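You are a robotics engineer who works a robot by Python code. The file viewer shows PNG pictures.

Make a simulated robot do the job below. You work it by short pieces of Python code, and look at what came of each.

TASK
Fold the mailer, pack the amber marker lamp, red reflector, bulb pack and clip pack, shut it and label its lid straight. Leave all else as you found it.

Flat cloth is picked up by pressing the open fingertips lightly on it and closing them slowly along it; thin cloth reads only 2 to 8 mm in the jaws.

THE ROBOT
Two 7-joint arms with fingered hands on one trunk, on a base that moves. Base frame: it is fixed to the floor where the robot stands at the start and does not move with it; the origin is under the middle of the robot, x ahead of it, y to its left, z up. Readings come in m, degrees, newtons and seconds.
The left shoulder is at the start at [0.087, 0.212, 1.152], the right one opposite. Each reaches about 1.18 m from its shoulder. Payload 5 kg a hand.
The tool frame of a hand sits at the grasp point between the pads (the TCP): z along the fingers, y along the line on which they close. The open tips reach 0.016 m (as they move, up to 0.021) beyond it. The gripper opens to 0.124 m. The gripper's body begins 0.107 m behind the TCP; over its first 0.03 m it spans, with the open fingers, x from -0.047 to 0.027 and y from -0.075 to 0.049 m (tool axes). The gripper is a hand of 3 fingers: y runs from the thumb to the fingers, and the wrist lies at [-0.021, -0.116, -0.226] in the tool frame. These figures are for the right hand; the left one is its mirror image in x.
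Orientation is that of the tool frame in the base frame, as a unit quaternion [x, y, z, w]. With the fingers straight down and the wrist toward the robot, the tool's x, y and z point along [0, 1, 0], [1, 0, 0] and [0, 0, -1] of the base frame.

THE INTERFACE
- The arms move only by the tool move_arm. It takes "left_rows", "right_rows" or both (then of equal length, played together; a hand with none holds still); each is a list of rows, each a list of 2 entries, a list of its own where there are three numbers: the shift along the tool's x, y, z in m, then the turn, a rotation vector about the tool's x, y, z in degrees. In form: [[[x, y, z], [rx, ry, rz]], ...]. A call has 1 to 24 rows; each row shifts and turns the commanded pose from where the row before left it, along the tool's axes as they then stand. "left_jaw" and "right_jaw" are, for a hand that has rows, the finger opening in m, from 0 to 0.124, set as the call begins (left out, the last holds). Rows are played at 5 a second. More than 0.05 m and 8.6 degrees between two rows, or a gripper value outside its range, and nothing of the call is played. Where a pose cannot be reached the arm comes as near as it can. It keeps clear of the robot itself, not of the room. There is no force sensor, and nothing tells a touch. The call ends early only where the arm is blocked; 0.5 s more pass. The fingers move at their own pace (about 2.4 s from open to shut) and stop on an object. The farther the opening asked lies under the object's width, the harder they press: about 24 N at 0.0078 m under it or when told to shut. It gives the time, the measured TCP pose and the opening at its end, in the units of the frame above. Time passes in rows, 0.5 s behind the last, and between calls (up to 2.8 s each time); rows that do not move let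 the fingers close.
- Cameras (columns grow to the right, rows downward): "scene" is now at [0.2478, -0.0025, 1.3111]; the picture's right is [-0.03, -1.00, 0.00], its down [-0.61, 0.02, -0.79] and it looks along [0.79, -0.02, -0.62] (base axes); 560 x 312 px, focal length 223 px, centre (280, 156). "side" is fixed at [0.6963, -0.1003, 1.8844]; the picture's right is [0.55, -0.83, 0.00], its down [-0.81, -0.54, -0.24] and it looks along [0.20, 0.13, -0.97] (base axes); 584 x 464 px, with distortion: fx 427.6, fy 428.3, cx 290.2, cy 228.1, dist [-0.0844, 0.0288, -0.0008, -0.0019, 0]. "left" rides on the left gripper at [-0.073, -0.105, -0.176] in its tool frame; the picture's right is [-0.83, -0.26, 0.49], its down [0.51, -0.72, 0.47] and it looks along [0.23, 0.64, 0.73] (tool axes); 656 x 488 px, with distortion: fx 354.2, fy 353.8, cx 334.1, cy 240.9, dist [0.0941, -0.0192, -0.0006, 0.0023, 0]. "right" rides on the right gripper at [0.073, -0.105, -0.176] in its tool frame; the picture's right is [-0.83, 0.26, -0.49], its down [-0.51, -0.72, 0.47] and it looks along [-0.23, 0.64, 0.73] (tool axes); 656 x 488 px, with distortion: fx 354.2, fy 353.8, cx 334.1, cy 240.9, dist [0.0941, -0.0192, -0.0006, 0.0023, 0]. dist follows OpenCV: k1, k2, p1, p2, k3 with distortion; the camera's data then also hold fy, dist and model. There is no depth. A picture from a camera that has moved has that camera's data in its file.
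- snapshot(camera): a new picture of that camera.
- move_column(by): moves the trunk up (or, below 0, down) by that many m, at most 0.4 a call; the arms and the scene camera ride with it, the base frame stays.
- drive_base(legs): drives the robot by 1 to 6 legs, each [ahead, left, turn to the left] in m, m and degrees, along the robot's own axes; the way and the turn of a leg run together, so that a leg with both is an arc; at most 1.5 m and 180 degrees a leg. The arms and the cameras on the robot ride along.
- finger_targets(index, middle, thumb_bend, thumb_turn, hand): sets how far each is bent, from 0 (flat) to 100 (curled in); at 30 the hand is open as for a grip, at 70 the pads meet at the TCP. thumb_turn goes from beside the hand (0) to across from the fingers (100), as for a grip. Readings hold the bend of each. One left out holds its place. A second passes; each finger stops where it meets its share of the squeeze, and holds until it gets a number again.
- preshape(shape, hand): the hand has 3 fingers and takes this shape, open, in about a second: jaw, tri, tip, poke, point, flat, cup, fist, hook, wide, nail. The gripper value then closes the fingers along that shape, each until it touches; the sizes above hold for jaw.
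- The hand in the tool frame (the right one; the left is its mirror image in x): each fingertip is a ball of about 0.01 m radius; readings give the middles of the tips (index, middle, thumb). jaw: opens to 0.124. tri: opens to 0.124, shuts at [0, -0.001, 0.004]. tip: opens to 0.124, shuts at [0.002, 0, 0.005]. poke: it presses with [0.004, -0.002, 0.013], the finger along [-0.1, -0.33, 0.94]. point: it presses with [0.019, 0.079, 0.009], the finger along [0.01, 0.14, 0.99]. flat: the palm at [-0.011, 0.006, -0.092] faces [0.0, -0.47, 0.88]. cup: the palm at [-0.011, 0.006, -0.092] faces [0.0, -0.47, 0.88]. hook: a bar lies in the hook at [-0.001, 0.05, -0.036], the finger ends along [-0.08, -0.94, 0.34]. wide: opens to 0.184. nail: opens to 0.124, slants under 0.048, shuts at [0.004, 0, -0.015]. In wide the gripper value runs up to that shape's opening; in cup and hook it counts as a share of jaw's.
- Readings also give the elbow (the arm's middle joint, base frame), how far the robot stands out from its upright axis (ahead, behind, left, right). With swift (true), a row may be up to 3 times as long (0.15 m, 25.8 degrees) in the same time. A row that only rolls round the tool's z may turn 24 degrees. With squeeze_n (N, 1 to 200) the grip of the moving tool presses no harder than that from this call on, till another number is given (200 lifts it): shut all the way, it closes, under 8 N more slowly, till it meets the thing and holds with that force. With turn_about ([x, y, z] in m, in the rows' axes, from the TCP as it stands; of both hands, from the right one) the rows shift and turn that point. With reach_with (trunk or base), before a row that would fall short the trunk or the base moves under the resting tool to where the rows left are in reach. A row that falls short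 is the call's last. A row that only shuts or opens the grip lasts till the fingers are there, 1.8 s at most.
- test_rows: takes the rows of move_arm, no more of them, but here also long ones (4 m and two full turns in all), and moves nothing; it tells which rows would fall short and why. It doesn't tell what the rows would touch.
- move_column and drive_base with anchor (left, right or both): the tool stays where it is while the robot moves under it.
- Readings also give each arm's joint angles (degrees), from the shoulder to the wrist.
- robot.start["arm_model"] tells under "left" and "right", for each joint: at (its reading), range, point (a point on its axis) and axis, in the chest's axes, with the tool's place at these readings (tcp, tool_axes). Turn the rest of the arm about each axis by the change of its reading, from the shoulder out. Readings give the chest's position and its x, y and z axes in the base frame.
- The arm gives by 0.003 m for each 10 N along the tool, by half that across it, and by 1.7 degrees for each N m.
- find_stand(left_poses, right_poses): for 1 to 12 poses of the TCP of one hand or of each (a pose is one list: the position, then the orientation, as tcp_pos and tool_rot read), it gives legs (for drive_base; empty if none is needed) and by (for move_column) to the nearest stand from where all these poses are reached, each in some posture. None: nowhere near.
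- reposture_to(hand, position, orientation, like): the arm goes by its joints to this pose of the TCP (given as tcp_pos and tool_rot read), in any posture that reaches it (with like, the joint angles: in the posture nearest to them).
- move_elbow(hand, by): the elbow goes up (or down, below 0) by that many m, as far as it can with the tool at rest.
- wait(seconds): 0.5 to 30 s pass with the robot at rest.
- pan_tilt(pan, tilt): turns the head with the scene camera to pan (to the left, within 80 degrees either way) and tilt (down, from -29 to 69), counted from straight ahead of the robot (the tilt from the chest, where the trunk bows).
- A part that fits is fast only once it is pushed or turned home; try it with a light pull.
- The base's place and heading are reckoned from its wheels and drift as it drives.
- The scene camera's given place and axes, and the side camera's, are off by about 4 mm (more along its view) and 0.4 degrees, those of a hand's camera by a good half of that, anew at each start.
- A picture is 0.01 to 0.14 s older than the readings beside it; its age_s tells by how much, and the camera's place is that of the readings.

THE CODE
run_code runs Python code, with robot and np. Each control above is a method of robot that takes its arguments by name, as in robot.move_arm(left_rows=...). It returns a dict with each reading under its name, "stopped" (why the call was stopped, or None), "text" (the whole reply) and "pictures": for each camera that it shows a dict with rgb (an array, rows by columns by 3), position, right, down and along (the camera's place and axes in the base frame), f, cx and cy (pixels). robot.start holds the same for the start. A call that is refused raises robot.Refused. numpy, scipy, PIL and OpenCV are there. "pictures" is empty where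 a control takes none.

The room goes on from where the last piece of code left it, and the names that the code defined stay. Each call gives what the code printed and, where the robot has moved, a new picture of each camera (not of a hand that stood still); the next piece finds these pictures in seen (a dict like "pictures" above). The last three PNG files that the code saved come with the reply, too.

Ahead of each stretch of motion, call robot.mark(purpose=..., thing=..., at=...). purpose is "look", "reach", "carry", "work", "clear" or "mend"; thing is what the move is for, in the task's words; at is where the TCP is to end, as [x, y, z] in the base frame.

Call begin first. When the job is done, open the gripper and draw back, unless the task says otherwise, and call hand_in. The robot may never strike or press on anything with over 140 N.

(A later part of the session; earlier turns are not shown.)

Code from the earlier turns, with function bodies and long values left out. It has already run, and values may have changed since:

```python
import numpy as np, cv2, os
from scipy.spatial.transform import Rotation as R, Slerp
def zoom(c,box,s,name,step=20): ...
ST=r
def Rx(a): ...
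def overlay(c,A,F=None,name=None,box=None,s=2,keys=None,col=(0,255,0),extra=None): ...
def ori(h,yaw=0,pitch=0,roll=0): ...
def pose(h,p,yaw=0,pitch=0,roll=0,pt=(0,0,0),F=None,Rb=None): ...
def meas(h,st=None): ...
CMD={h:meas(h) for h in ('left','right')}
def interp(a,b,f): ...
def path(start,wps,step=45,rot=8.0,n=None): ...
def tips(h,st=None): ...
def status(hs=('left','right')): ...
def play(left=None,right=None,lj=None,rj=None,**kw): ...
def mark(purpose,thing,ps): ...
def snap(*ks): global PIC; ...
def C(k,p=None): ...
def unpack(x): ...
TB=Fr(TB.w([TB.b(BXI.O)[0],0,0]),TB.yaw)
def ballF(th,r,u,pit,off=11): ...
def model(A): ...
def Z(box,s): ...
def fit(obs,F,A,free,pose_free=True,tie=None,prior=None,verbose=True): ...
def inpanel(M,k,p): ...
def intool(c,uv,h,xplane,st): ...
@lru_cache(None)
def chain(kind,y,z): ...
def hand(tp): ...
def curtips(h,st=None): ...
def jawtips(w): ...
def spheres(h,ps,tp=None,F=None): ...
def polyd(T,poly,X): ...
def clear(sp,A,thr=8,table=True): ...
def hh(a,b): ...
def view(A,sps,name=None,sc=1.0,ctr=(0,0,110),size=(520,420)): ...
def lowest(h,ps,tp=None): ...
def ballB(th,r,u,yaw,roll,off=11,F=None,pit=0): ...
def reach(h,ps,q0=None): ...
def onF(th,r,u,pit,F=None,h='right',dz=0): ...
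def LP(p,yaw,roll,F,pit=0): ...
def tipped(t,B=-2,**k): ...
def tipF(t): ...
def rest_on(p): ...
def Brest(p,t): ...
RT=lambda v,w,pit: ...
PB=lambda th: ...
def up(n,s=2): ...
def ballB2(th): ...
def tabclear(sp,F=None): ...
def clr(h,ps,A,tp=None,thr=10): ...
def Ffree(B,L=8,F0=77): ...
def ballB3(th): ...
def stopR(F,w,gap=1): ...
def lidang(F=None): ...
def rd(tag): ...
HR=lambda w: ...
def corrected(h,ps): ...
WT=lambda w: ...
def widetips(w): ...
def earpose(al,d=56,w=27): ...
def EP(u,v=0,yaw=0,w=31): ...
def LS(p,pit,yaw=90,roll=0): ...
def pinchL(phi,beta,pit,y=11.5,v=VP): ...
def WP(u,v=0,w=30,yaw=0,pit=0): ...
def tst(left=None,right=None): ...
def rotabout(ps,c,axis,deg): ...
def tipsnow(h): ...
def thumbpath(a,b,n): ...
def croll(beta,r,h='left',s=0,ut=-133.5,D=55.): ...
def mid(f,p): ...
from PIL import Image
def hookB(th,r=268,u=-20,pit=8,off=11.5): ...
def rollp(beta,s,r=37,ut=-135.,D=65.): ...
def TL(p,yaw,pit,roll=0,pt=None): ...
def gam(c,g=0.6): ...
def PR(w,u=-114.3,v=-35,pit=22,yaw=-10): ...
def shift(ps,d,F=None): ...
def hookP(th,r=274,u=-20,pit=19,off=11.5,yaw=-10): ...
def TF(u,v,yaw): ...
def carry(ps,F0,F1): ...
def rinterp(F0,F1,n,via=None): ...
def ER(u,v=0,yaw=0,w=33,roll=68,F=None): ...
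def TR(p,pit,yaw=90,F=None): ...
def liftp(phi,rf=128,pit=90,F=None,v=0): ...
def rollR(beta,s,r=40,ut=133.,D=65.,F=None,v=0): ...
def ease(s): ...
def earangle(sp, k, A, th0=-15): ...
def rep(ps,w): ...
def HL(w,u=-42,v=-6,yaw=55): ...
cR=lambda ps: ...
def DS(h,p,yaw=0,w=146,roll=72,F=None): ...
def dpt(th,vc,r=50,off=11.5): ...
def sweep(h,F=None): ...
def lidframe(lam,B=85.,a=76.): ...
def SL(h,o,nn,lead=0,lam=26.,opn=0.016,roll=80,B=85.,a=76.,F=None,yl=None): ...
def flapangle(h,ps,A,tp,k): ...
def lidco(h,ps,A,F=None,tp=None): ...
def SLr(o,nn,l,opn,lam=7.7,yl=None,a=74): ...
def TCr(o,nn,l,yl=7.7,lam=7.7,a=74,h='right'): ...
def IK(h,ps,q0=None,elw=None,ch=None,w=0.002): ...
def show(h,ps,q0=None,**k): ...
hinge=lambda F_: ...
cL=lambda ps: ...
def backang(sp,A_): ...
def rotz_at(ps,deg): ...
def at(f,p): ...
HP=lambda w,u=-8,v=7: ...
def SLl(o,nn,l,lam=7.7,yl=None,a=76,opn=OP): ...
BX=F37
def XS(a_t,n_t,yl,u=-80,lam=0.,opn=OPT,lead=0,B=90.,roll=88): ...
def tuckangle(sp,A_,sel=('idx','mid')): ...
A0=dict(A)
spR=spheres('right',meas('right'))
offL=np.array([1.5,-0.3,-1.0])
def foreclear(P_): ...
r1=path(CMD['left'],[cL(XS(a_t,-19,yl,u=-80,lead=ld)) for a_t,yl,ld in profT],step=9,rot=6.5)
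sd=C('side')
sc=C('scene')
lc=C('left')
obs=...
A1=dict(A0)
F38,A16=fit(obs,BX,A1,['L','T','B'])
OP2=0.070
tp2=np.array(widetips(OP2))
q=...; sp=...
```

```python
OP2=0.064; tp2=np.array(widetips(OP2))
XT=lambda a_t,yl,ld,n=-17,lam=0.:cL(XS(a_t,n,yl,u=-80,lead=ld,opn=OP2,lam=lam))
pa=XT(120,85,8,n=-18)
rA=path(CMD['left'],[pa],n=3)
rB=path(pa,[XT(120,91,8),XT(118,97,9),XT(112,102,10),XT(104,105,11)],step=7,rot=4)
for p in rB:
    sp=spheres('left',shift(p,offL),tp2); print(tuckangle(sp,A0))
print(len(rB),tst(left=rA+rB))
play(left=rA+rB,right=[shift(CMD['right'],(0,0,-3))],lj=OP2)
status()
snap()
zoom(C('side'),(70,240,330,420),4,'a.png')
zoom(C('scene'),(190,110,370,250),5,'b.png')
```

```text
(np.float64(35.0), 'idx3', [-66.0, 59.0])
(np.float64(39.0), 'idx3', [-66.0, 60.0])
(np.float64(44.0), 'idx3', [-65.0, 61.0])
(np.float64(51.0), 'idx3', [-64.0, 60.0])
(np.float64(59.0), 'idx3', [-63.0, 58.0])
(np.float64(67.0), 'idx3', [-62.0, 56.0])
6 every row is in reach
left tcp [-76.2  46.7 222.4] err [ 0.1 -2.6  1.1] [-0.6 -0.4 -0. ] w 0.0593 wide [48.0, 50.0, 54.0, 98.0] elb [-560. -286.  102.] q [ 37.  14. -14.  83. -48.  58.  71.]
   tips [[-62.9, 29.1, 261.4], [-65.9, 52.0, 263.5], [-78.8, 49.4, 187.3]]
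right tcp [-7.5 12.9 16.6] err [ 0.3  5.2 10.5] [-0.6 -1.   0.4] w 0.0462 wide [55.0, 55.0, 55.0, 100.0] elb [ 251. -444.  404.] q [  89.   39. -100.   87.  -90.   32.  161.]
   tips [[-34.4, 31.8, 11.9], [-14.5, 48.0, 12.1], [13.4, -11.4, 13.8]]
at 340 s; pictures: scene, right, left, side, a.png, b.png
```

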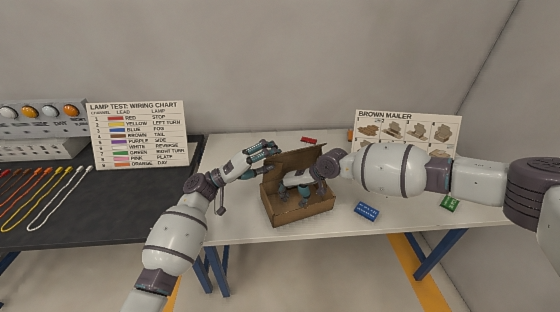

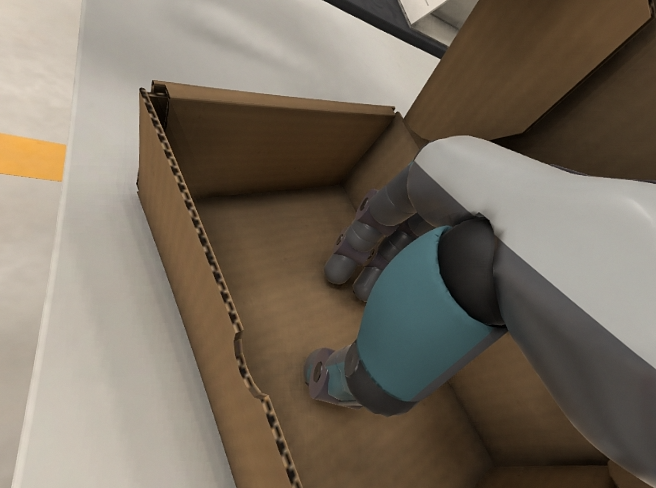

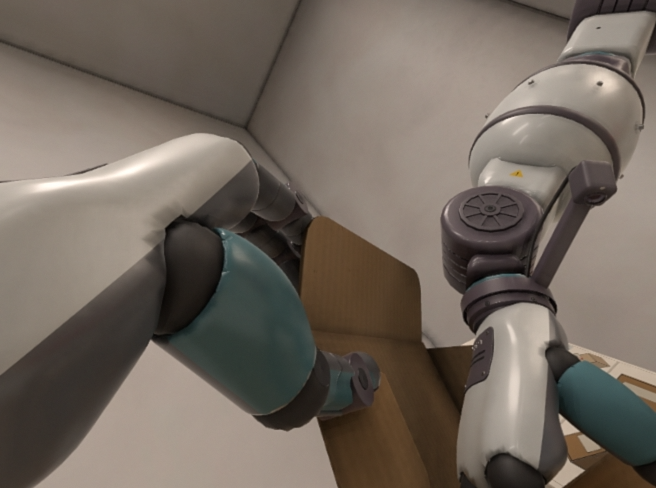

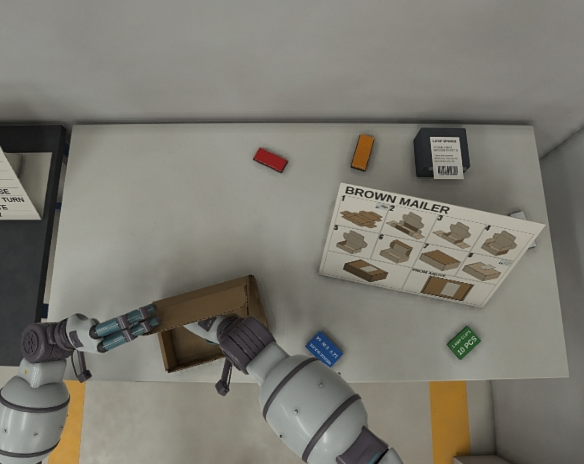

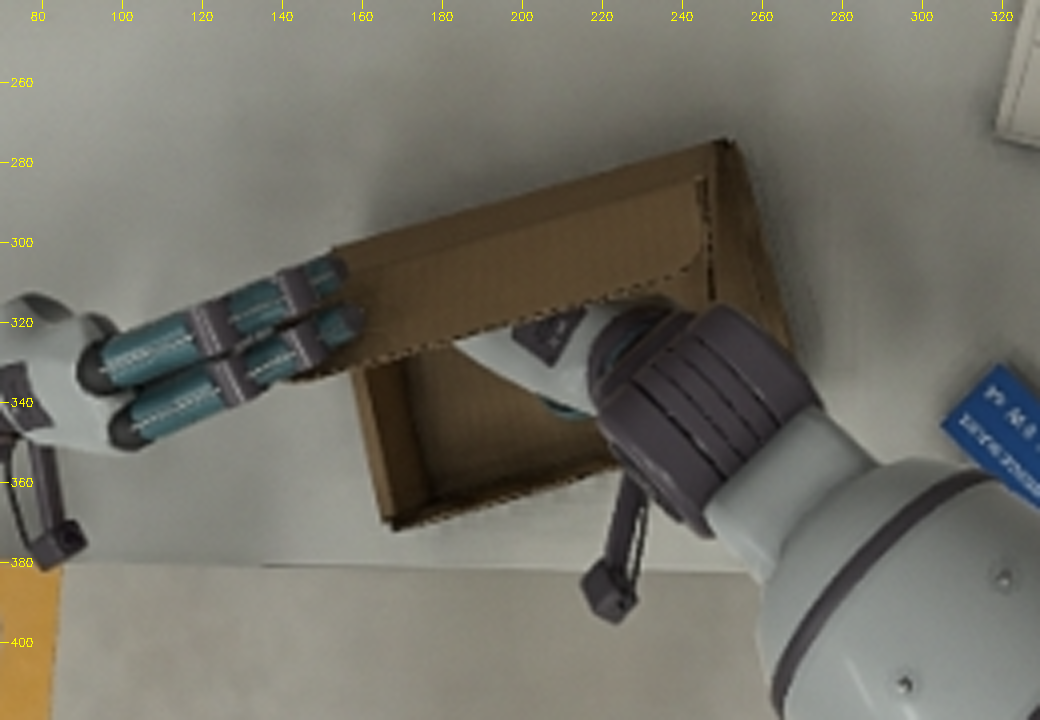

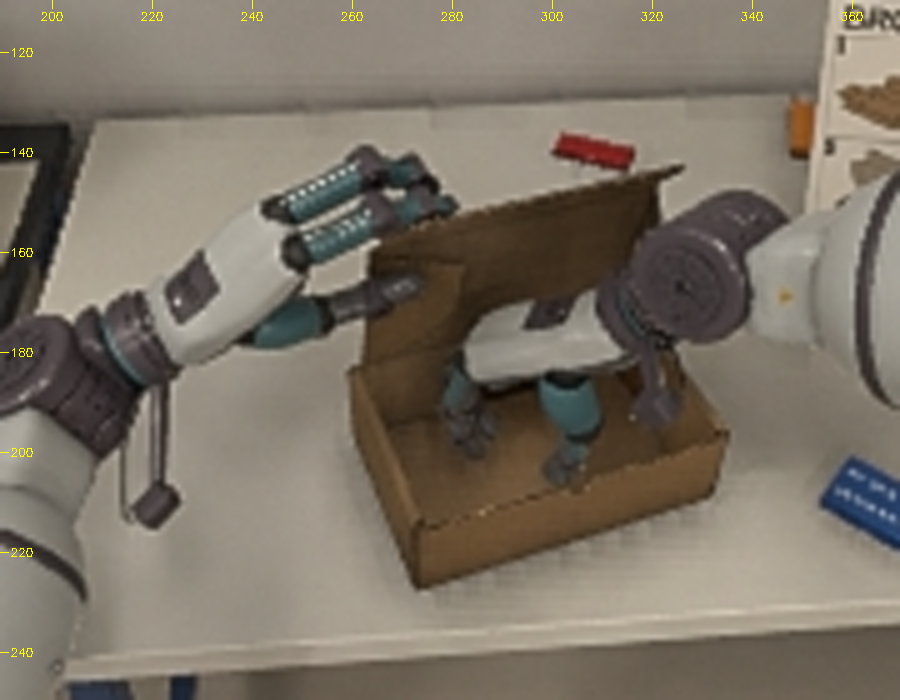

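```python
sd=C('side'); sc=C('scene'); lc=C('left'); rc=C('right')
obs=[(sd,(168.5,372),'F',(117.5,76)),(sd,(165.5,369.5),'oL',(-77,76)),(sd,(253,274.5),'oR',(-77,76)),(sd,(152.5,301),'oL',(77,76)),(sd,(245,283.5),'L',(110.3,148.8)),(sd,(244,305.5),'T',(100,65)),(sd,(139.5,334),'T',(-100,65)),
(lc,(426,347),'L',(110.3,148.8)),(lc,(311,331),'T',(-105,0)),(lc,(312,221),'T',(-100,65)),(lc,(416,273),'T',(100,65)),(sc,(273.5,226.5),'base',(-121,-77)),(sc,(260,184),'oL',(77,76)),(sc,(326,143.5),'T',(100,65))]
A1=dict(A16); A1['T']=30
F39,A17=fit(obs,F38,A1,['L','T','B'])
print(TB.b(F39.O),F39.yaw-TB.yaw,'lam',A17['B']+A17['L']-90,lidco('left',meas('left'),A17,F39))
overlay(lc,A17,F=F39,name='a.png',s=2,box=(230,170,560,488),keys=['B','L','T','dL','dR'])
sp=spheres('left',meas('left'),F=F39); print(clear(sp,A17,5,table=False), tuckangle(sp,A17)); spR=spheres('right',meas('right'),F=F39); print(clear(spR,A17,25,table=False))
for lam_ in (0,5,10,15):
    out=[]
    for tau in (30,45,60,75,90,105,115):
        A2=dict(A17); A2['B']=90; A2['L']=lam_; A2['T']=tau; T,poly=model(A2)['T']; out.append(round((polyd(T,poly,spR[0])-spR[1]).min()))
    print(lam_,out)
```

```text
dpose [-0.4  0.8  0.2] {'L': 28.1, 'T': 17.7, 'B': 81.8} res [0.7 0.8 0.4 1.8 2.6 1.4 0.3 1.4 1.8 0.4 3.4 1.4 0.8 0.5]
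[ 76.3195 142.2592   0.    ] 16.05761022338416 lam 19.91994758486186 [[-66.2, 200.9, 6.4], [-70.6, 195.1, -15.6], [-83.3, 124.6, 13.5]]
[(-3, 'dL', 'th3'), (-1, 'T', 'idx3'), (1, 'T', 'idx2'), (1, 'dL', 'th2'), (2, 'L', 'th2'), (3, 'L', 'th3')] (np.float64(20.0), 'idx3', [-66.0, 51.0])
[(3, 'base', 'idx3'), (3, 'base', 'mid3'), (4, 'base', 'th3'), (12, 'T', 'wrist'), (16, 'dR', 'wrist'), (17, 'L', 'palm'), (17, 'dL', 'palm'), (19, 'base', 'idx2'), (19, 'base', 'mid2'), (21, 'base', 'th2'), (22, 'dL', 'mid1'), (23, 'B', 'mid1'), (23, 'L', 'mid1'), (24, 'B', 'mid2')]
0 [61, 44, 30, 21, 21, 21, 19]
5 [43, 27, 14, 7, 12, 8, 7]
10 [26, 10, -2, -3, -1, -3, -5]
15 [8, -7, -15, -10, -15, -16, -16]
at 340 s; pictures: a.png
```

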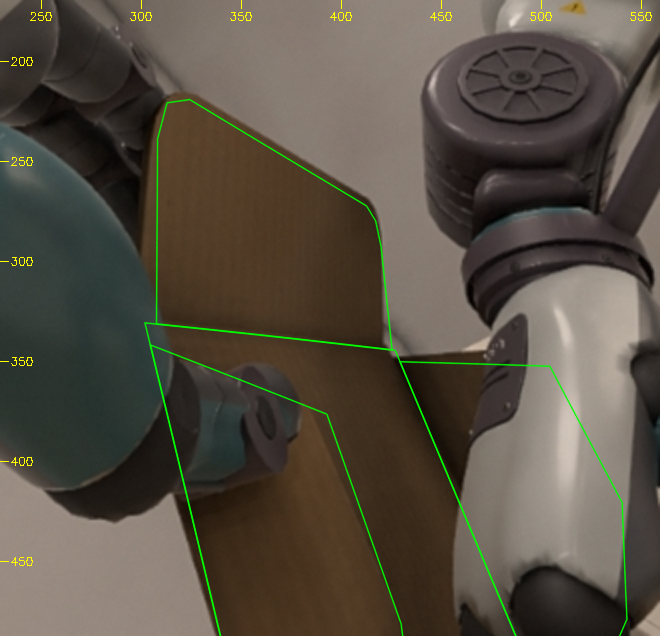

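```python
obs2=[o for o in obs if o[1]!=(311,331)]
A1=dict(A17); A1['B']=84; A1['L']=24; A1['T']=22
F39,A17=fit(obs2,F39,A1,['L','T'])
print('lam',A17['B']+A17['L']-90,lidco('left',meas('left'),A17,F39))
BX=F39; A=A17; status(('left',))
tc=np.array(curtips('left')); print(tc.round(1), tp2)
tpD=tp2.copy(); tpD[2,0]+=tc[2,0]; tpD[0]=tc[0]; tpD[2]=tc[2]; tpD[1]=tc[1]
def XH(a_t,yl,ld,lam,n=-14.5,u=-83):
    c,t,nn=lidframe(lam,84.,a_t); Rb=Rx(yl)@R.from_rotvec(np.radians([0,0,-ld])).as_matrix()@ori('left',0,0,88)
    return pose('left',c+np.array([u,0,0])+n*nn,pt=tpD[2],Rb=Rb)
Rm=BX.R.T@meas('left')[1]; print('yl now',np.degrees(np.arctan2(Rm[2,1],Rm[1,1])))
spR=spheres('right',meas('right'))
for a_t,yl,ld,lam_ in ((123,105,11,19),(121,108,11,14),(117,110,11,9),(111,112,12,5),(102,113,12,4),(92,113,13,3),(82,113,13,3),(74,112,14,3)):
    p=XH(a_t,yl,ld,lam_); sp=spheres('left',p,tpD); A2=dict(A); A2['L']=lam_+6; A2['dL']=170; ta=tuckangle(sp,A2); A2['T']=ta[0]; T,poly=model(A2)['T']
    print(a_t,yl,BX.b(p[0]).round(0),ta,[c for c in clear(sp,A2,3,table=False) if not (c[1]=='T' and c[2][:3] in('idx','mid'))],'T-R',round((polyd(T,poly,spR[0])-spR[1]).min()))
```

```text
dpose [-0.3 -0.2 -0.4] {'L': 23.7, 'T': 23.2} res [1.  0.4 0.2 1.6 1.8 0.9 0.4 1.9 0.2 3.2 1.5 0.8 0.3]
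lam 17.650572393393716 [[-66.0, 199.3, 11.9], [-70.5, 194.4, -10.3], [-83.2, 122.9, 16.1]]
left tcp [-80.4  29.8 222.4] err [ 0.3 -2.6  1.1] [-0.6 -0.5 -0. ] w 0.0593 wide [48.0, 50.0, 54.0, 98.0] elb [-541. -334.  102.] q [ 37.  14. -14.  83. -48.  58.  71.]
   tips [[-66.0, 13.2, 261.4], [-70.5, 35.8, 263.5], [-83.2, 32.4, 187.3]]
[[  7.5  43.9   5.1]
 [-15.2  39.7   3.6]
 [  6.2 -34.6   3.6]] [[  8.5  42.    5. ]
 [-16.   42.    5. ]
 [  0.  -42.5   3.5]]
yl now 103.63242093935821
123 105 [-80.  28. 222.] (np.float64(24.0), 'idx3', [-67.0, 51.0]) [(-1, 'dL', 'th3'), (0, 'dL', 'th2'), (1, 'L', 'th2'), (3, 'L', 'th3')] T-R 6
121 108 [-80.  37. 224.] (np.float64(36.0), 'idx3', [-67.0, 52.0]) [(-2, 'dL', 'th3'), (-1, 'L', 'th2'), (-1, 'dL', 'th2'), (1, 'L', 'th3')] T-R 11
117 110 [-80.  46. 223.] (np.float64(47.0), 'idx3', [-67.0, 52.0]) [(-3, 'dL', 'th2'), (-2, 'L', 'th2'), (-2, 'dL', 'th3'), (0, 'L', 'th3')] T-R 18
111 112 [-80.  54. 219.] (np.float64(60.0), 'idx3', [-65.0, 51.0]) [(-4, 'dL', 'th2'), (-3, 'L', 'th2'), (-2, 'dL', 'th3'), (-1, 'L', 'th3')] T-R 20
102 113 [-80.  55. 210.] (np.float64(72.0), 'idx3', [-65.0, 47.0]) [(-4, 'dL', 'th2'), (-3, 'L', 'th2'), (-2, 'dL', 'th3'), (-1, 'L', 'th3')] T-R 18
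92 113 [-79.  58. 200.] (np.float64(86.0), 'idx3', [-64.0, 43.0]) [(-4, 'dL', 'th2'), (-3, 'L', 'th2'), (-2, 'dL', 'th3'), (-1, 'L', 'th3')] T-R 20
82 113 [-79.  58. 190.] (np.float64(100.0), 'idx3', [-64.0, 41.0]) [(-4, 'dL', 'th2'), (-3, 'L', 'th2'), (-2, 'dL', 'th3'), (-1, 'L', 'th3')] T-R 21
74 112 [-78.  59. 182.] (np.float64(126.0), 'mid3', [-65.0, 14.0]) [(-4, 'dL', 'th2'), (-3, 'L', 'th2'), (-2, 'dL', 'th3'), (-1, 'L', 'th3')] T-R 19
at 340 s; pictures: none, as the robot has not moved
```

```python
offL=np.array([0.3,-2.6,1.1])
wp=[cL(XH(*x,n=-16)) for x in ((121,108,11,14),(117,110,11,9),(111,112,12,5),(105,113,12,4))]
rows=path(CMD['left'],wp,step=7,rot=4); print(len(rows),tst(left=rows))
play(left=rows)
status()
snap()
zoom(C('side'),(70,240,330,420),4,'a.png')
zoom(C('scene'),(190,110,370,250),5,'b.png')
```

```text
5 every row is in reach
left tcp [-80.4  54.8 214.1] err [-0.6 -1.5  2.2] [-0.8 -0.6  0.6] w 0.0528 wide [50.0, 54.0, 56.0, 98.0] elb [-528. -299.  122.] q [ 43.  14. -15.  75. -47.  67.  64.]
   tips [[-67.5, 33.5, 248.1], [-69.6, 56.4, 250.9], [-83.5, 61.0, 182.9]]
right tcp [-8.9  0.3 16. ] err [0.7 4.8 9.9] [-0.9 -1.   0.3] w 0.0501 wide [55.0, 55.0, 52.0, 99.0] elb [ 278. -438.  404.] q [  89.   39. -100.   87.  -90.   33.  162.]
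   tips [[-37.0, 17.4, 11.3], [-18.2, 34.8, 11.3], [14.5, -27.7, 12.6]]
at 341 s; pictures: scene, right, left, side, a.png, b.png
```

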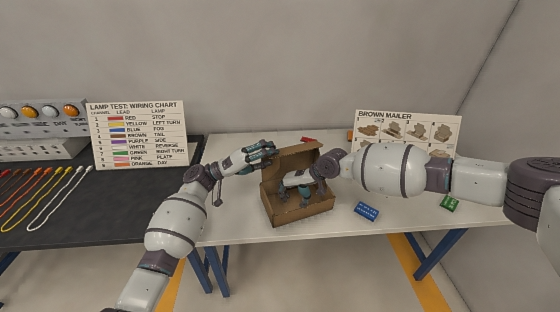

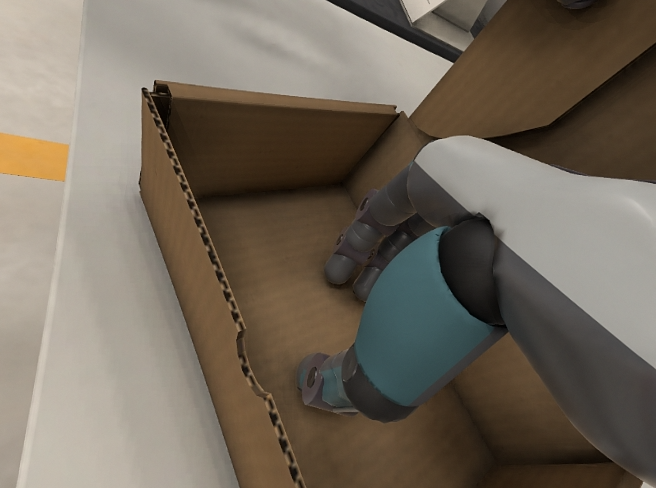

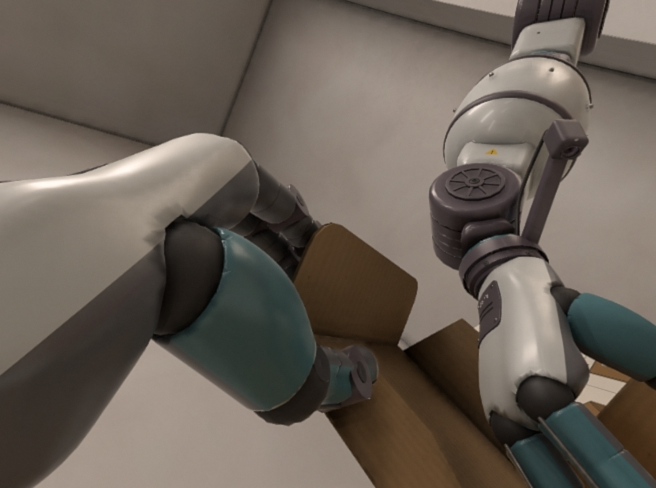

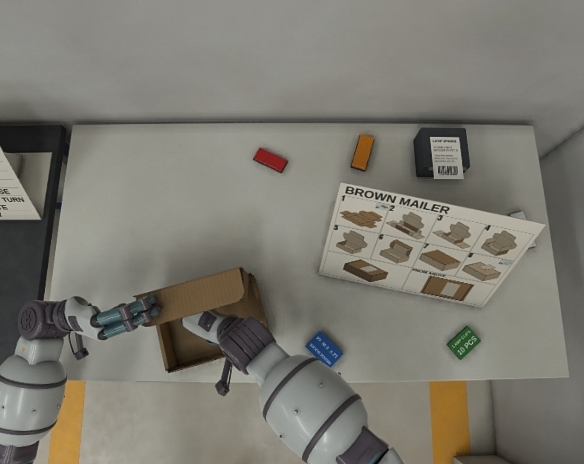

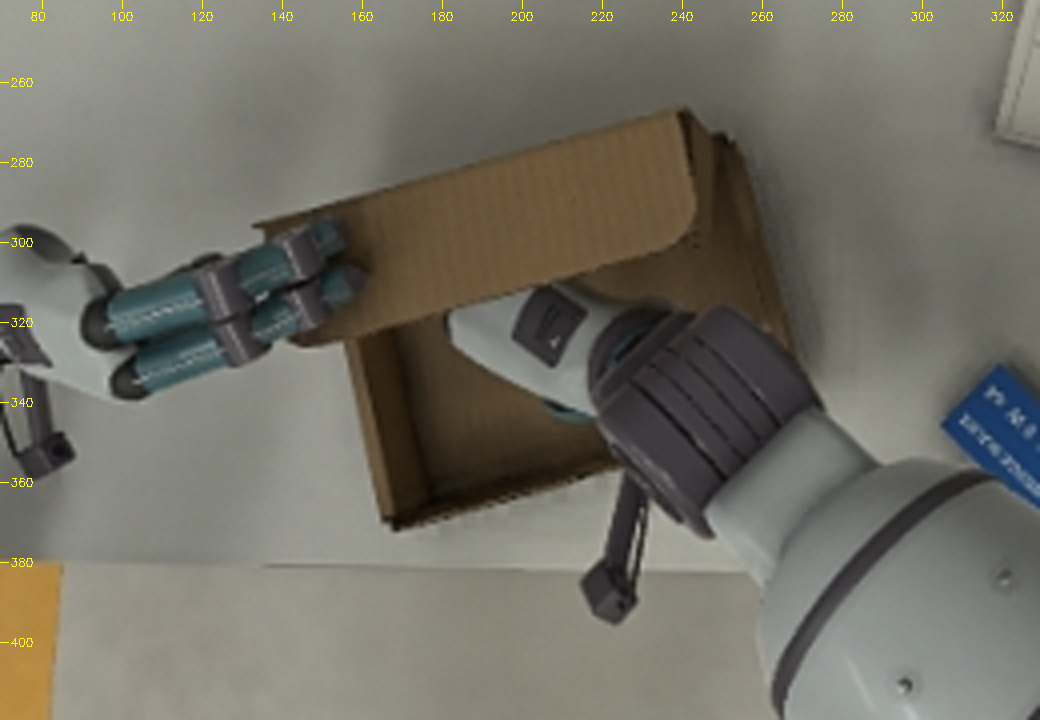

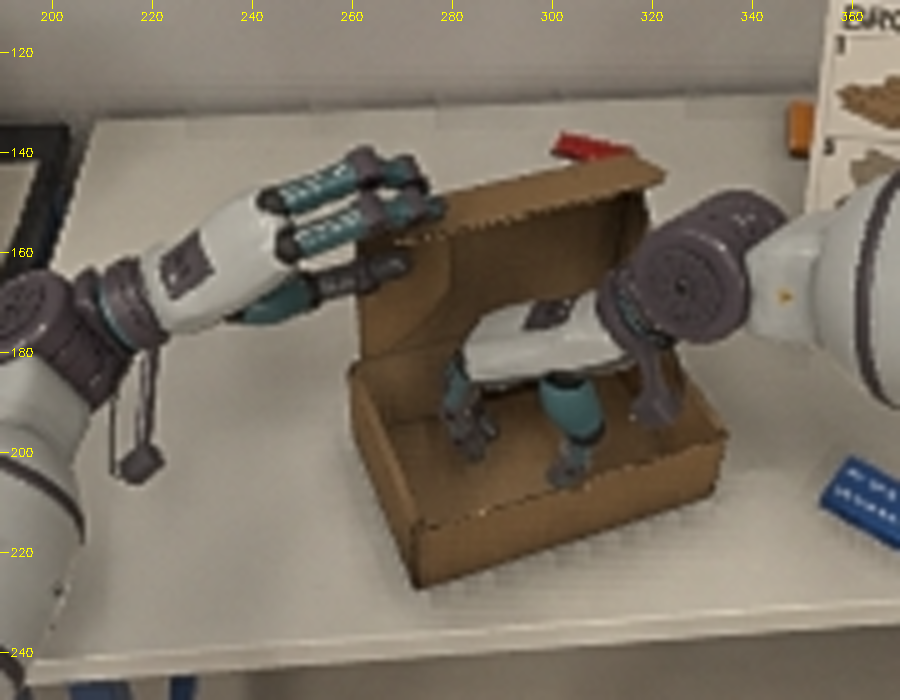

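```python
p0=CMD['left']; idx=BX.w(tips('left')[0])
p1=shift((idx+ (BX.R@Rx(3)@BX.R.T)@(p0[0]-idx),(BX.R@Rx(3)@BX.R.T)@p0[1]),(0,-3,-23))
rows=path(p0,[p1],n=4); print(tst(left=rows))
play(left=rows)
status()
snap()
zoom(C('side'),(70,240,330,420),4,'a.png')
zoom(C('scene'),(190,110,370,250),5,'b.png')
```

```text
every row is in reach
left tcp [-79.7  54.4 194.3] err [ 0.2 -0.8  4.2] [-0.6 -0.6  0.1] w 0.0535 wide [49.0, 53.0, 56.0, 99.0] elb [-526. -297.  123.] q [ 43.  14. -15.  72. -48.  70.  60.]
   tips [[-66.9, 31.1, 227.0], [-68.3, 53.3, 231.5], [-83.4, 64.3, 164.3]]
right tcp [-9.8 -3.3 17.2] err [-0.1  1.2 11.1] [-1.  -0.9  0. ] w 0.0445 wide [55.0, 56.0, 55.0, 100.0] elb [ 279. -442.  402.] q [  89.   39. -100.   87.  -91.   32.  162.]
   tips [[-37.8, 13.9, 12.5], [-18.9, 31.2, 12.5], [11.6, -27.1, 13.7]]
at 343 s; pictures: scene, right, left, side, a.png, b.png
```

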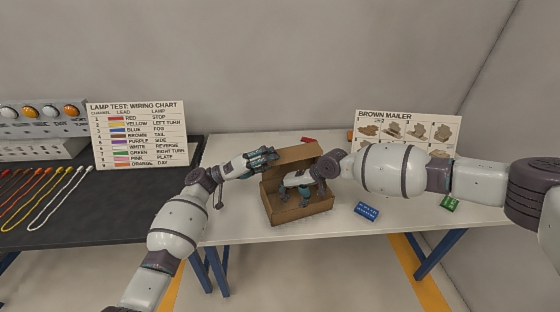

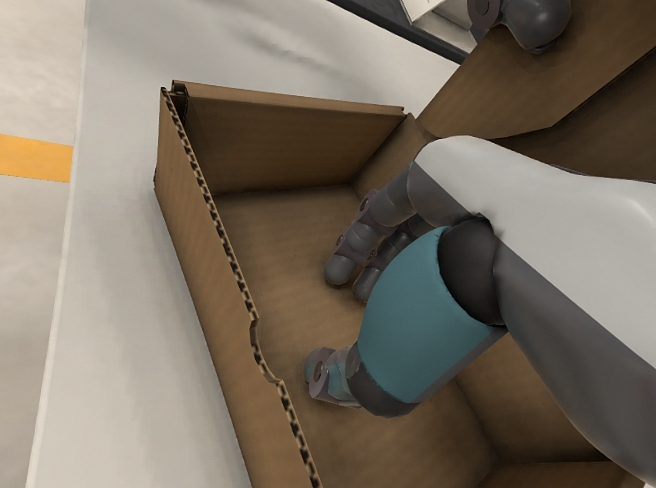

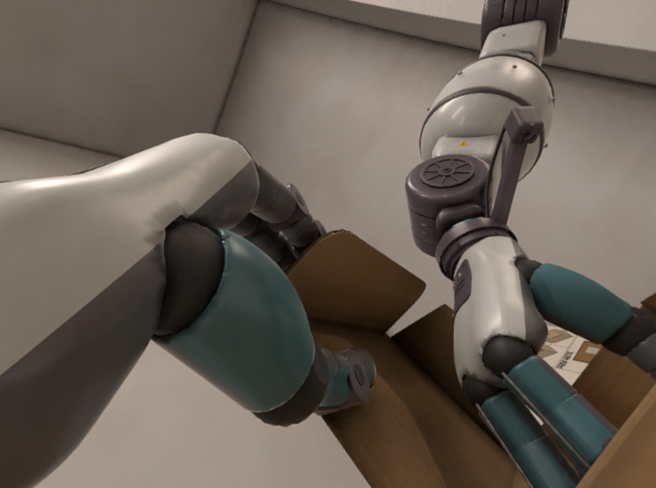

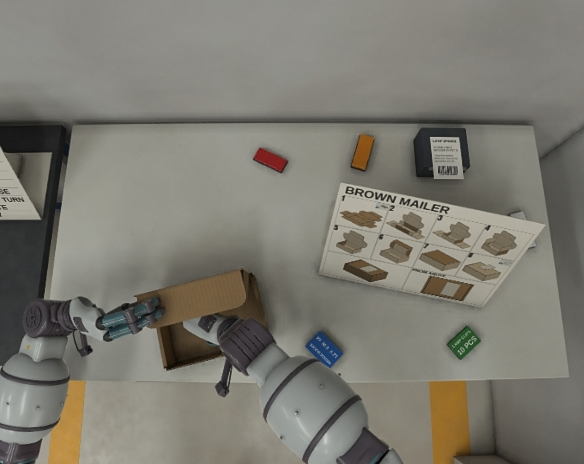

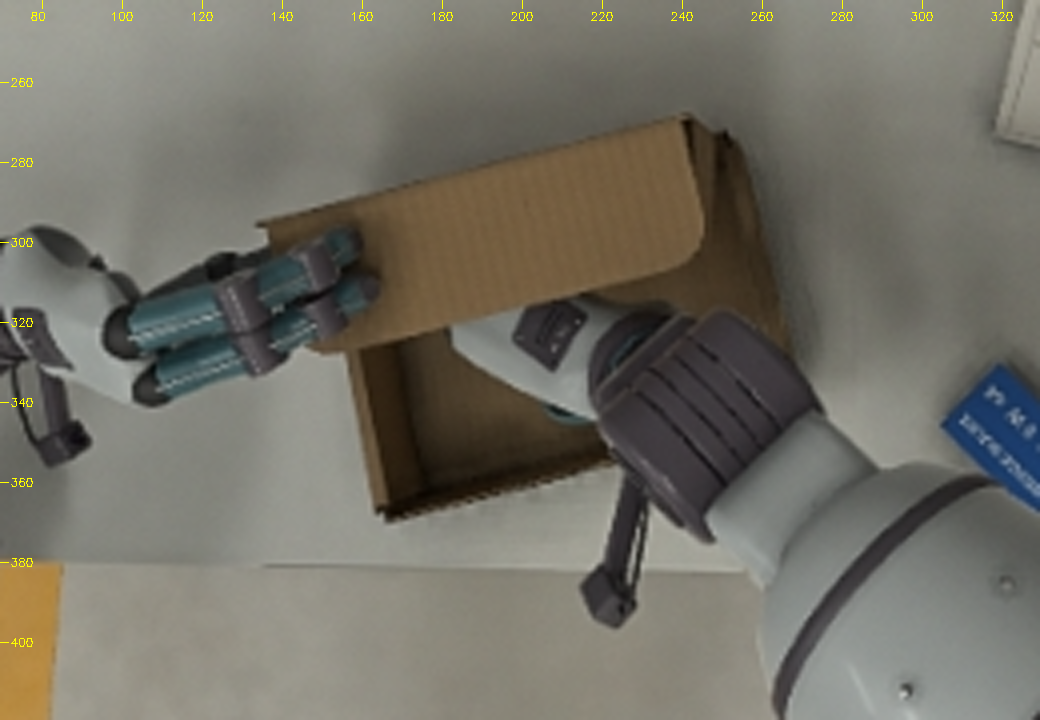

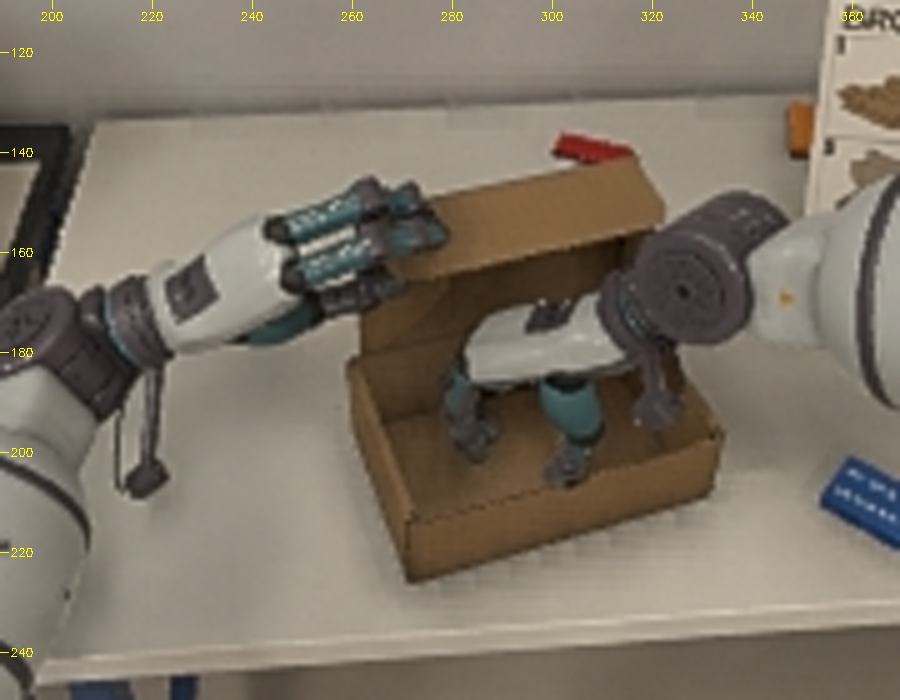

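```python
sd=C('side'); sc=C('scene'); lc=C('left'); rc=C('right')
obs=[(sd,(166.5,370),'F',(117.5,76)),(sd,(163.5,367.5),'oL',(-77,76)),(sd,(252,273),'oR',(-77,76)),(sd,(134,295),'L',(-110.3,148.8)),(sd,(242.5,268),'L',(110.3,148.8)),(sd,(243,303),'T',(100,65)),
(lc,(388,338),'L',(110.3,148.8)),(lc,(424,288),'T',(100,65)),(lc,(335,231),'T',(-100,65)),(sc,(272,225.5),'base',(-121,-77)),(sc,(259,182.5),'oL',(77,76)),(sc,(316,140.5),'L',(110.3,148.8)),(lc,(445,304),'dR',(-119,66.7))]
A1=dict(A17); A1['T']=95; A1['L']=10
F40,A18=fit(obs,F39,A1,['L','T','dR'])
print(TB.b(F40.O),F40.yaw-TB.yaw,'lam',A18['B']+A18['L']-90,lidco('left',meas('left'),A18,F40))
overlay(lc,A18,F=F40,name='a.png',s=2,box=(230,170,560,488),keys=['B','L','T','dL','dR'])
sp=spheres('left',meas('left'),F=F40); print(tuckangle(sp,A18))
```

```text
dpose [-1.5  3.7 -0.9] {'L': 11.8, 'T': 94.1, 'dR': 98.2} res [1.1 0.8 1.1 1.3 0.4 2.7 3.3 0.6 0.6 1.3 0.4 1.2 0.4]
[ 73.6607 145.166    0.    ] 14.79965079960602 lam 5.802474332838756 [[-65.9, 157.1, 43.0], [-67.5, 159.3, 20.5], [-82.9, 91.3, 16.6]]
(np.float64(94.0), 'idx3', [-66.0, 42.0])
at 343 s; pictures: a.png
```

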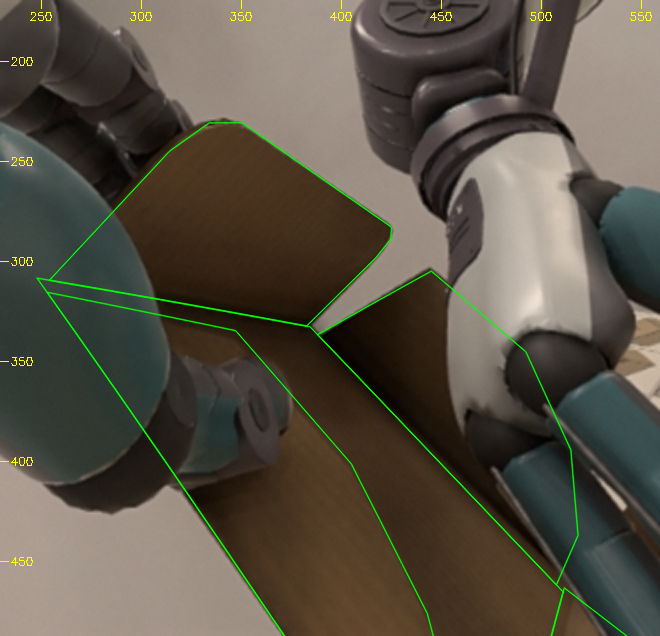

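```python
BX=F40; A=A18
p0=CMD['left']; p1=shift(p0,(0,-1,-9))
play(left=[interp(p0,p1,.5),p1])
status(('left',))
A2=dict(A); print(tuckangle(spheres('left',meas('left')),A2))
def rot_at(ps,ax,deg): return (ps[0],(BX.R@R.from_rotvec(np.array(ax,float)*np.radians(deg)).as_matrix()@BX.R.T)@ps[1])
w1=rot_at(shift(p1,(-3,-2,22)),(1,0,0),-5); w2=rot_at(shift(p1,(-25,-6,34)),(1,0,0),-13); w3=rot_at(shift(p1,(-60,-12,38)),(1,0,0),-21); w4=rot_at(shift(p1,(-100,-16,40)),(1,0,0),-29)
rows=[interp(p1,w1,.5),w1,w2,w3,w4]
tp9=np.array(widetips(0.09)); Ae=dict(A); Ae['T']=50; Ae['dL']=130
for p in rows: print(lidco('left',p,Ae,tp=tp9),clear(spheres('left',p,tp9),Ae,6,table=False)[:3])
print(tst(left=rows)); print(ST['stands out'])
```

```text
left tcp [-79.3  48.9 185.2] err [-0.2 -0.4  4.1] [-0.3 -0.7 -0.1] w 0.0545 wide [50.0, 51.0, 56.0, 99.0] elb [-516. -311.  122.] q [ 43.  13. -14.  70. -48.  72.  59.]
   tips [[-65.8, 25.2, 216.4], [-66.9, 47.7, 226.3], [-83.1, 58.9, 155.2]]
(np.float64(108.0), 'idx3', [-66.0, 44.0])
[[-63.5, 167.8, 48.4], [-64.7, 175.4, 25.2], [-89.1, 67.8, 8.0]] [(-10, 'dL', 'th3'), (-6, 'T', 'mid3'), (-5, 'dL', 'th2')]
[[-65.0, 179.8, 46.2], [-66.2, 186.4, 22.6], [-90.6, 78.2, 10.2]] [(-10, 'T', 'idx2'), (-10, 'dL', 'th3'), (-9, 'T', 'idx3')]
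[[-87.0, 194.7, 42.0], [-88.2, 197.9, 17.7], [-112.6, 89.0, 20.5]] [(-2, 'T', 'idx3'), (4, 'dL', 'th3'), (5, 'T', 'idx2')]
[[-122.0, 200.8, 40.3], [-123.2, 200.6, 15.8], [-147.6, 93.2, 33.7]] []
[[-162.0, 203.7, 36.7], [-163.2, 200.1, 12.4], [-187.6, 96.2, 45.1]] []
every row is in reach
[0.792, 0.26, 0.391, 0.573]
at 344 s; pictures: scene, left, side
```

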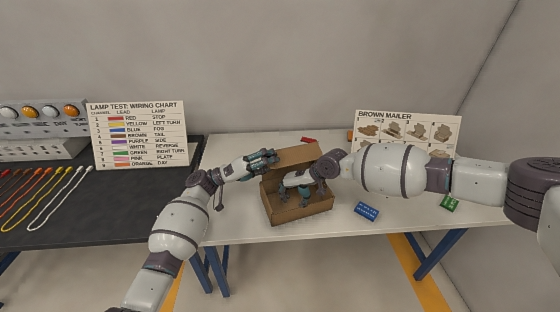

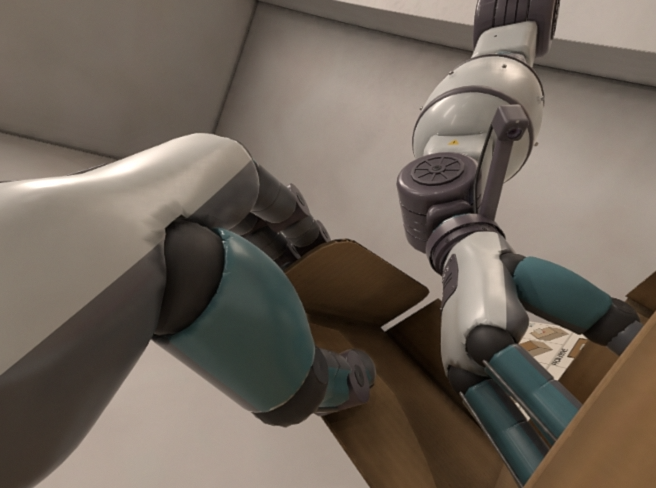

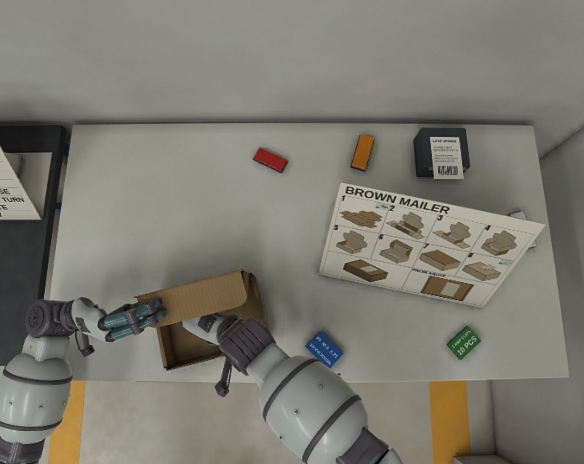

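```python
w1=rot_at(shift(p1,(-3,-7,24)),(1,0,0),-6); w2=rot_at(shift(p1,(-22,-10,38)),(1,0,0),-14); w3=rot_at(shift(p1,(-55,-14,42)),(1,0,0),-22); w4=rot_at(shift(p1,(-95,-18,44)),(1,0,0),-30)
rows=[interp(p1,w1,.5),w1,w2,w3,w4]
print(tst(left=rows))
mark('clear','left hand off the lid',w4)
play(left=rows,lj=0.085)
status()
snap()
zoom(C('side'),(70,240,330,420),4,'a.png')
zoom(C('scene'),(190,110,370,250),5,'b.png')
```

```text
every row is in reach
left tcp [-174.8   32.7  224.6] err [-0.6  1.5 -0.5] [-0.2 -0.3  0.1] w 0.0857 wide [42.0, 43.0, 43.0, 99.0] elb [-610. -358.  107.] q [ 34.  23. -12.  86. -42.  56.  90.]
   tips [[-158.4, 29.0, 275.7], [-159.6, 51.8, 272.7], [-182.0, 29.0, 171.2]]
right tcp [-7.9 -4.9 17.8] err [ 0.1  3.5 11.7] [-1.  -0.8  0. ] w 0.0457 wide [55.0, 56.0, 54.0, 100.0] elb [ 285. -434.  402.] q [  89.   39. -100.   87.  -91.   33.  162.]
   tips [[-36.2, 11.9, 13.1], [-17.6, 29.5, 13.1], [14.4, -28.3, 13.5]]
at 346 s; pictures: scene, left, side, a.png, b.png
```

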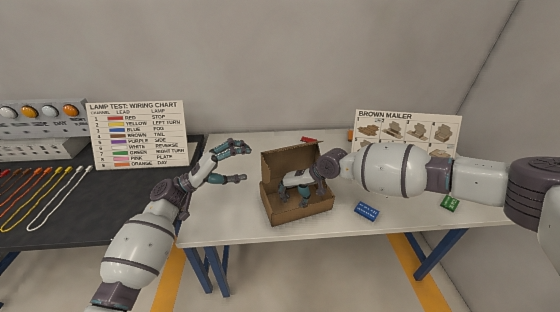

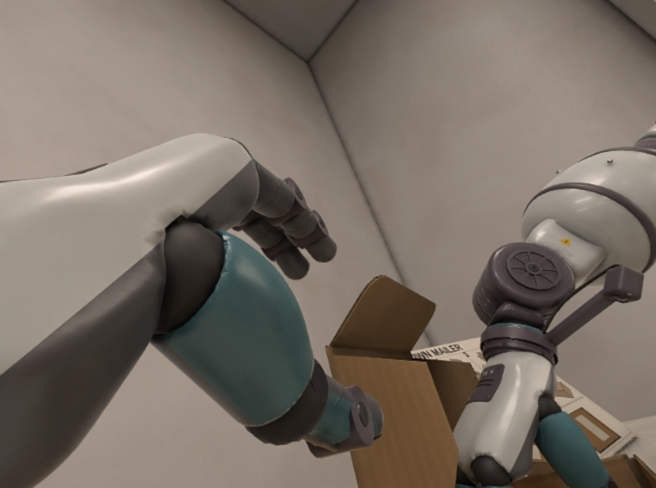

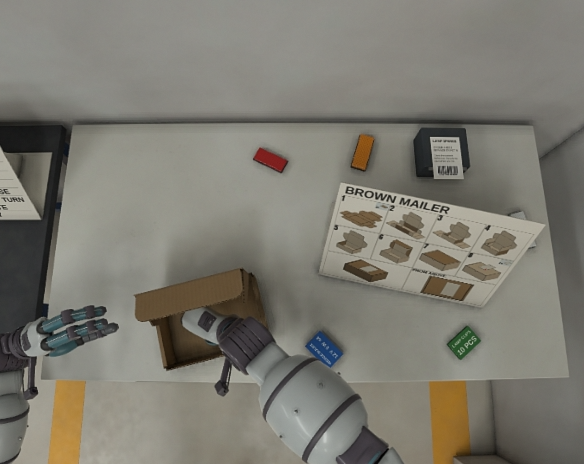

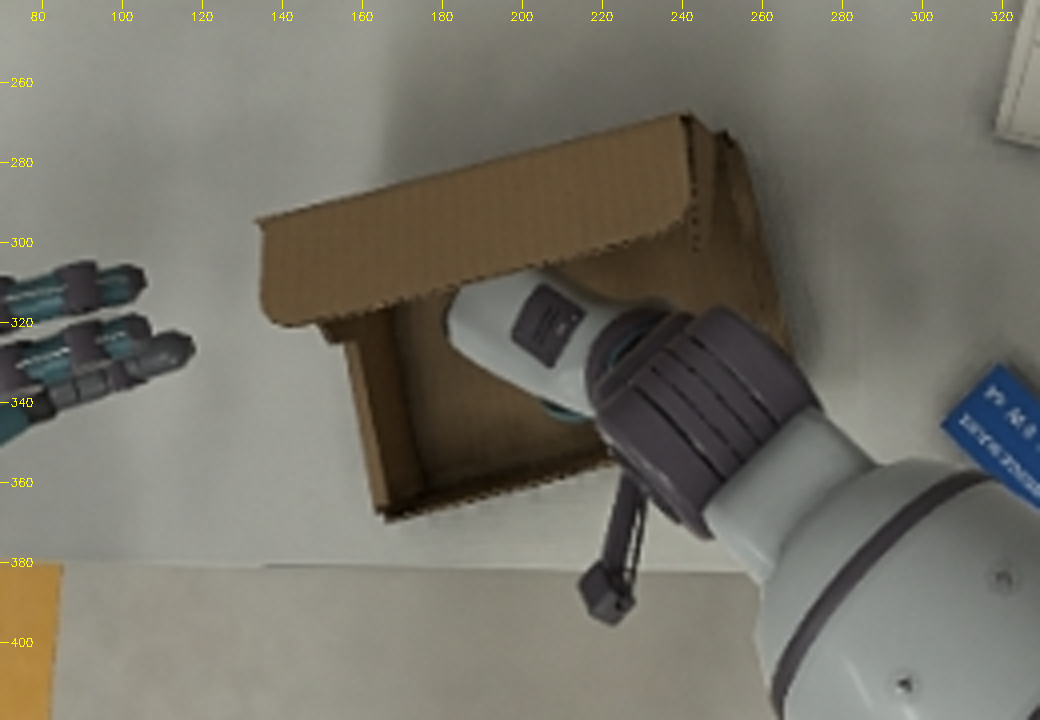

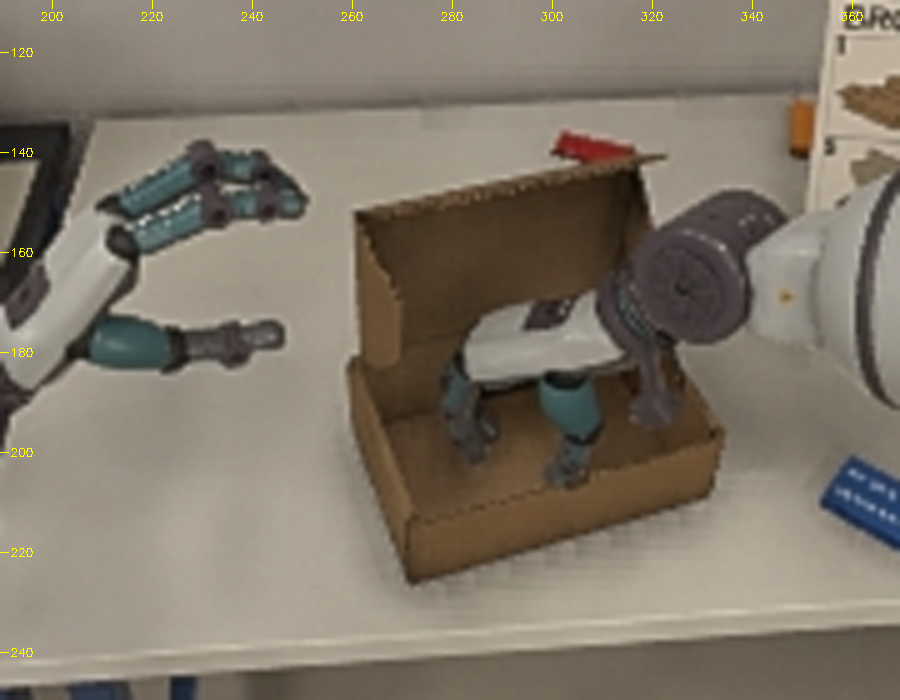

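```python
sd=C('side'); sc=C('scene'); lc=C('left')
obs=[(sd,(166.5,369.5),'F',(117.5,76)),(sd,(163.5,367.5),'oL',(-77,76)),(sd,(252,273),'oR',(-77,76)),(sd,(133.5,294.5),'L',(-110.3,148.8)),(sd,(242.5,267.5),'L',(110.3,148.8)),(sd,(240,294.5),'T',(100,65)),(sd,(137,319),'T',(-100,65)),(sd,(243.5,302),'dR',(-119,66.7)),
(lc,(327,347),'L',(-110.3,148.8)),(lc,(427,362),'dL',(119,66.7)),(lc,(375,279),'T',(-100,65)),(lc,(435,306),'T',(100,65)),(sc,(272,225.5),'base',(-121,-77)),(sc,(259,182.5),'oL',(77,76))]
A1=dict(A18); A1.update(T=55,dL=103)
F41,A19=fit(obs,F40,A1,['L','T','dR','dL'])
BX=F41; A=A19; print(TB.b(BX.O),BX.yaw-TB.yaw,'lam',A['B']+A['L']-90)
zoom(sd,(240,115,480,195),5,'a.png',step=10)
im1=zoom(sd,(295,320,355,380),8,'t1.jpg',step=10); im2=zoom(sd,(435,312,495,372),8,'t2.jpg',step=10); Image.fromarray(np.hstack([im1,im2])).save('b.png')
zoom(sc,(340,170,480,235),7,'c.png',step=10)
```

```text
dpose [ 0.1 -0.3 -0.3] {'L': 11.1, 'T': 51.6, 'dR': 103.6, 'dL': 104.6} res [0.9 0.7 1.6 0.6 0.3 1.5 1.4 0.5 1.  1.7 1.2 0.7 1.4 0.3]
[ 73.7935 144.941    0.    ] 14.452886092327049 lam 5.110310671288758
at 346 s; pictures: a.png, b.png, c.png
```

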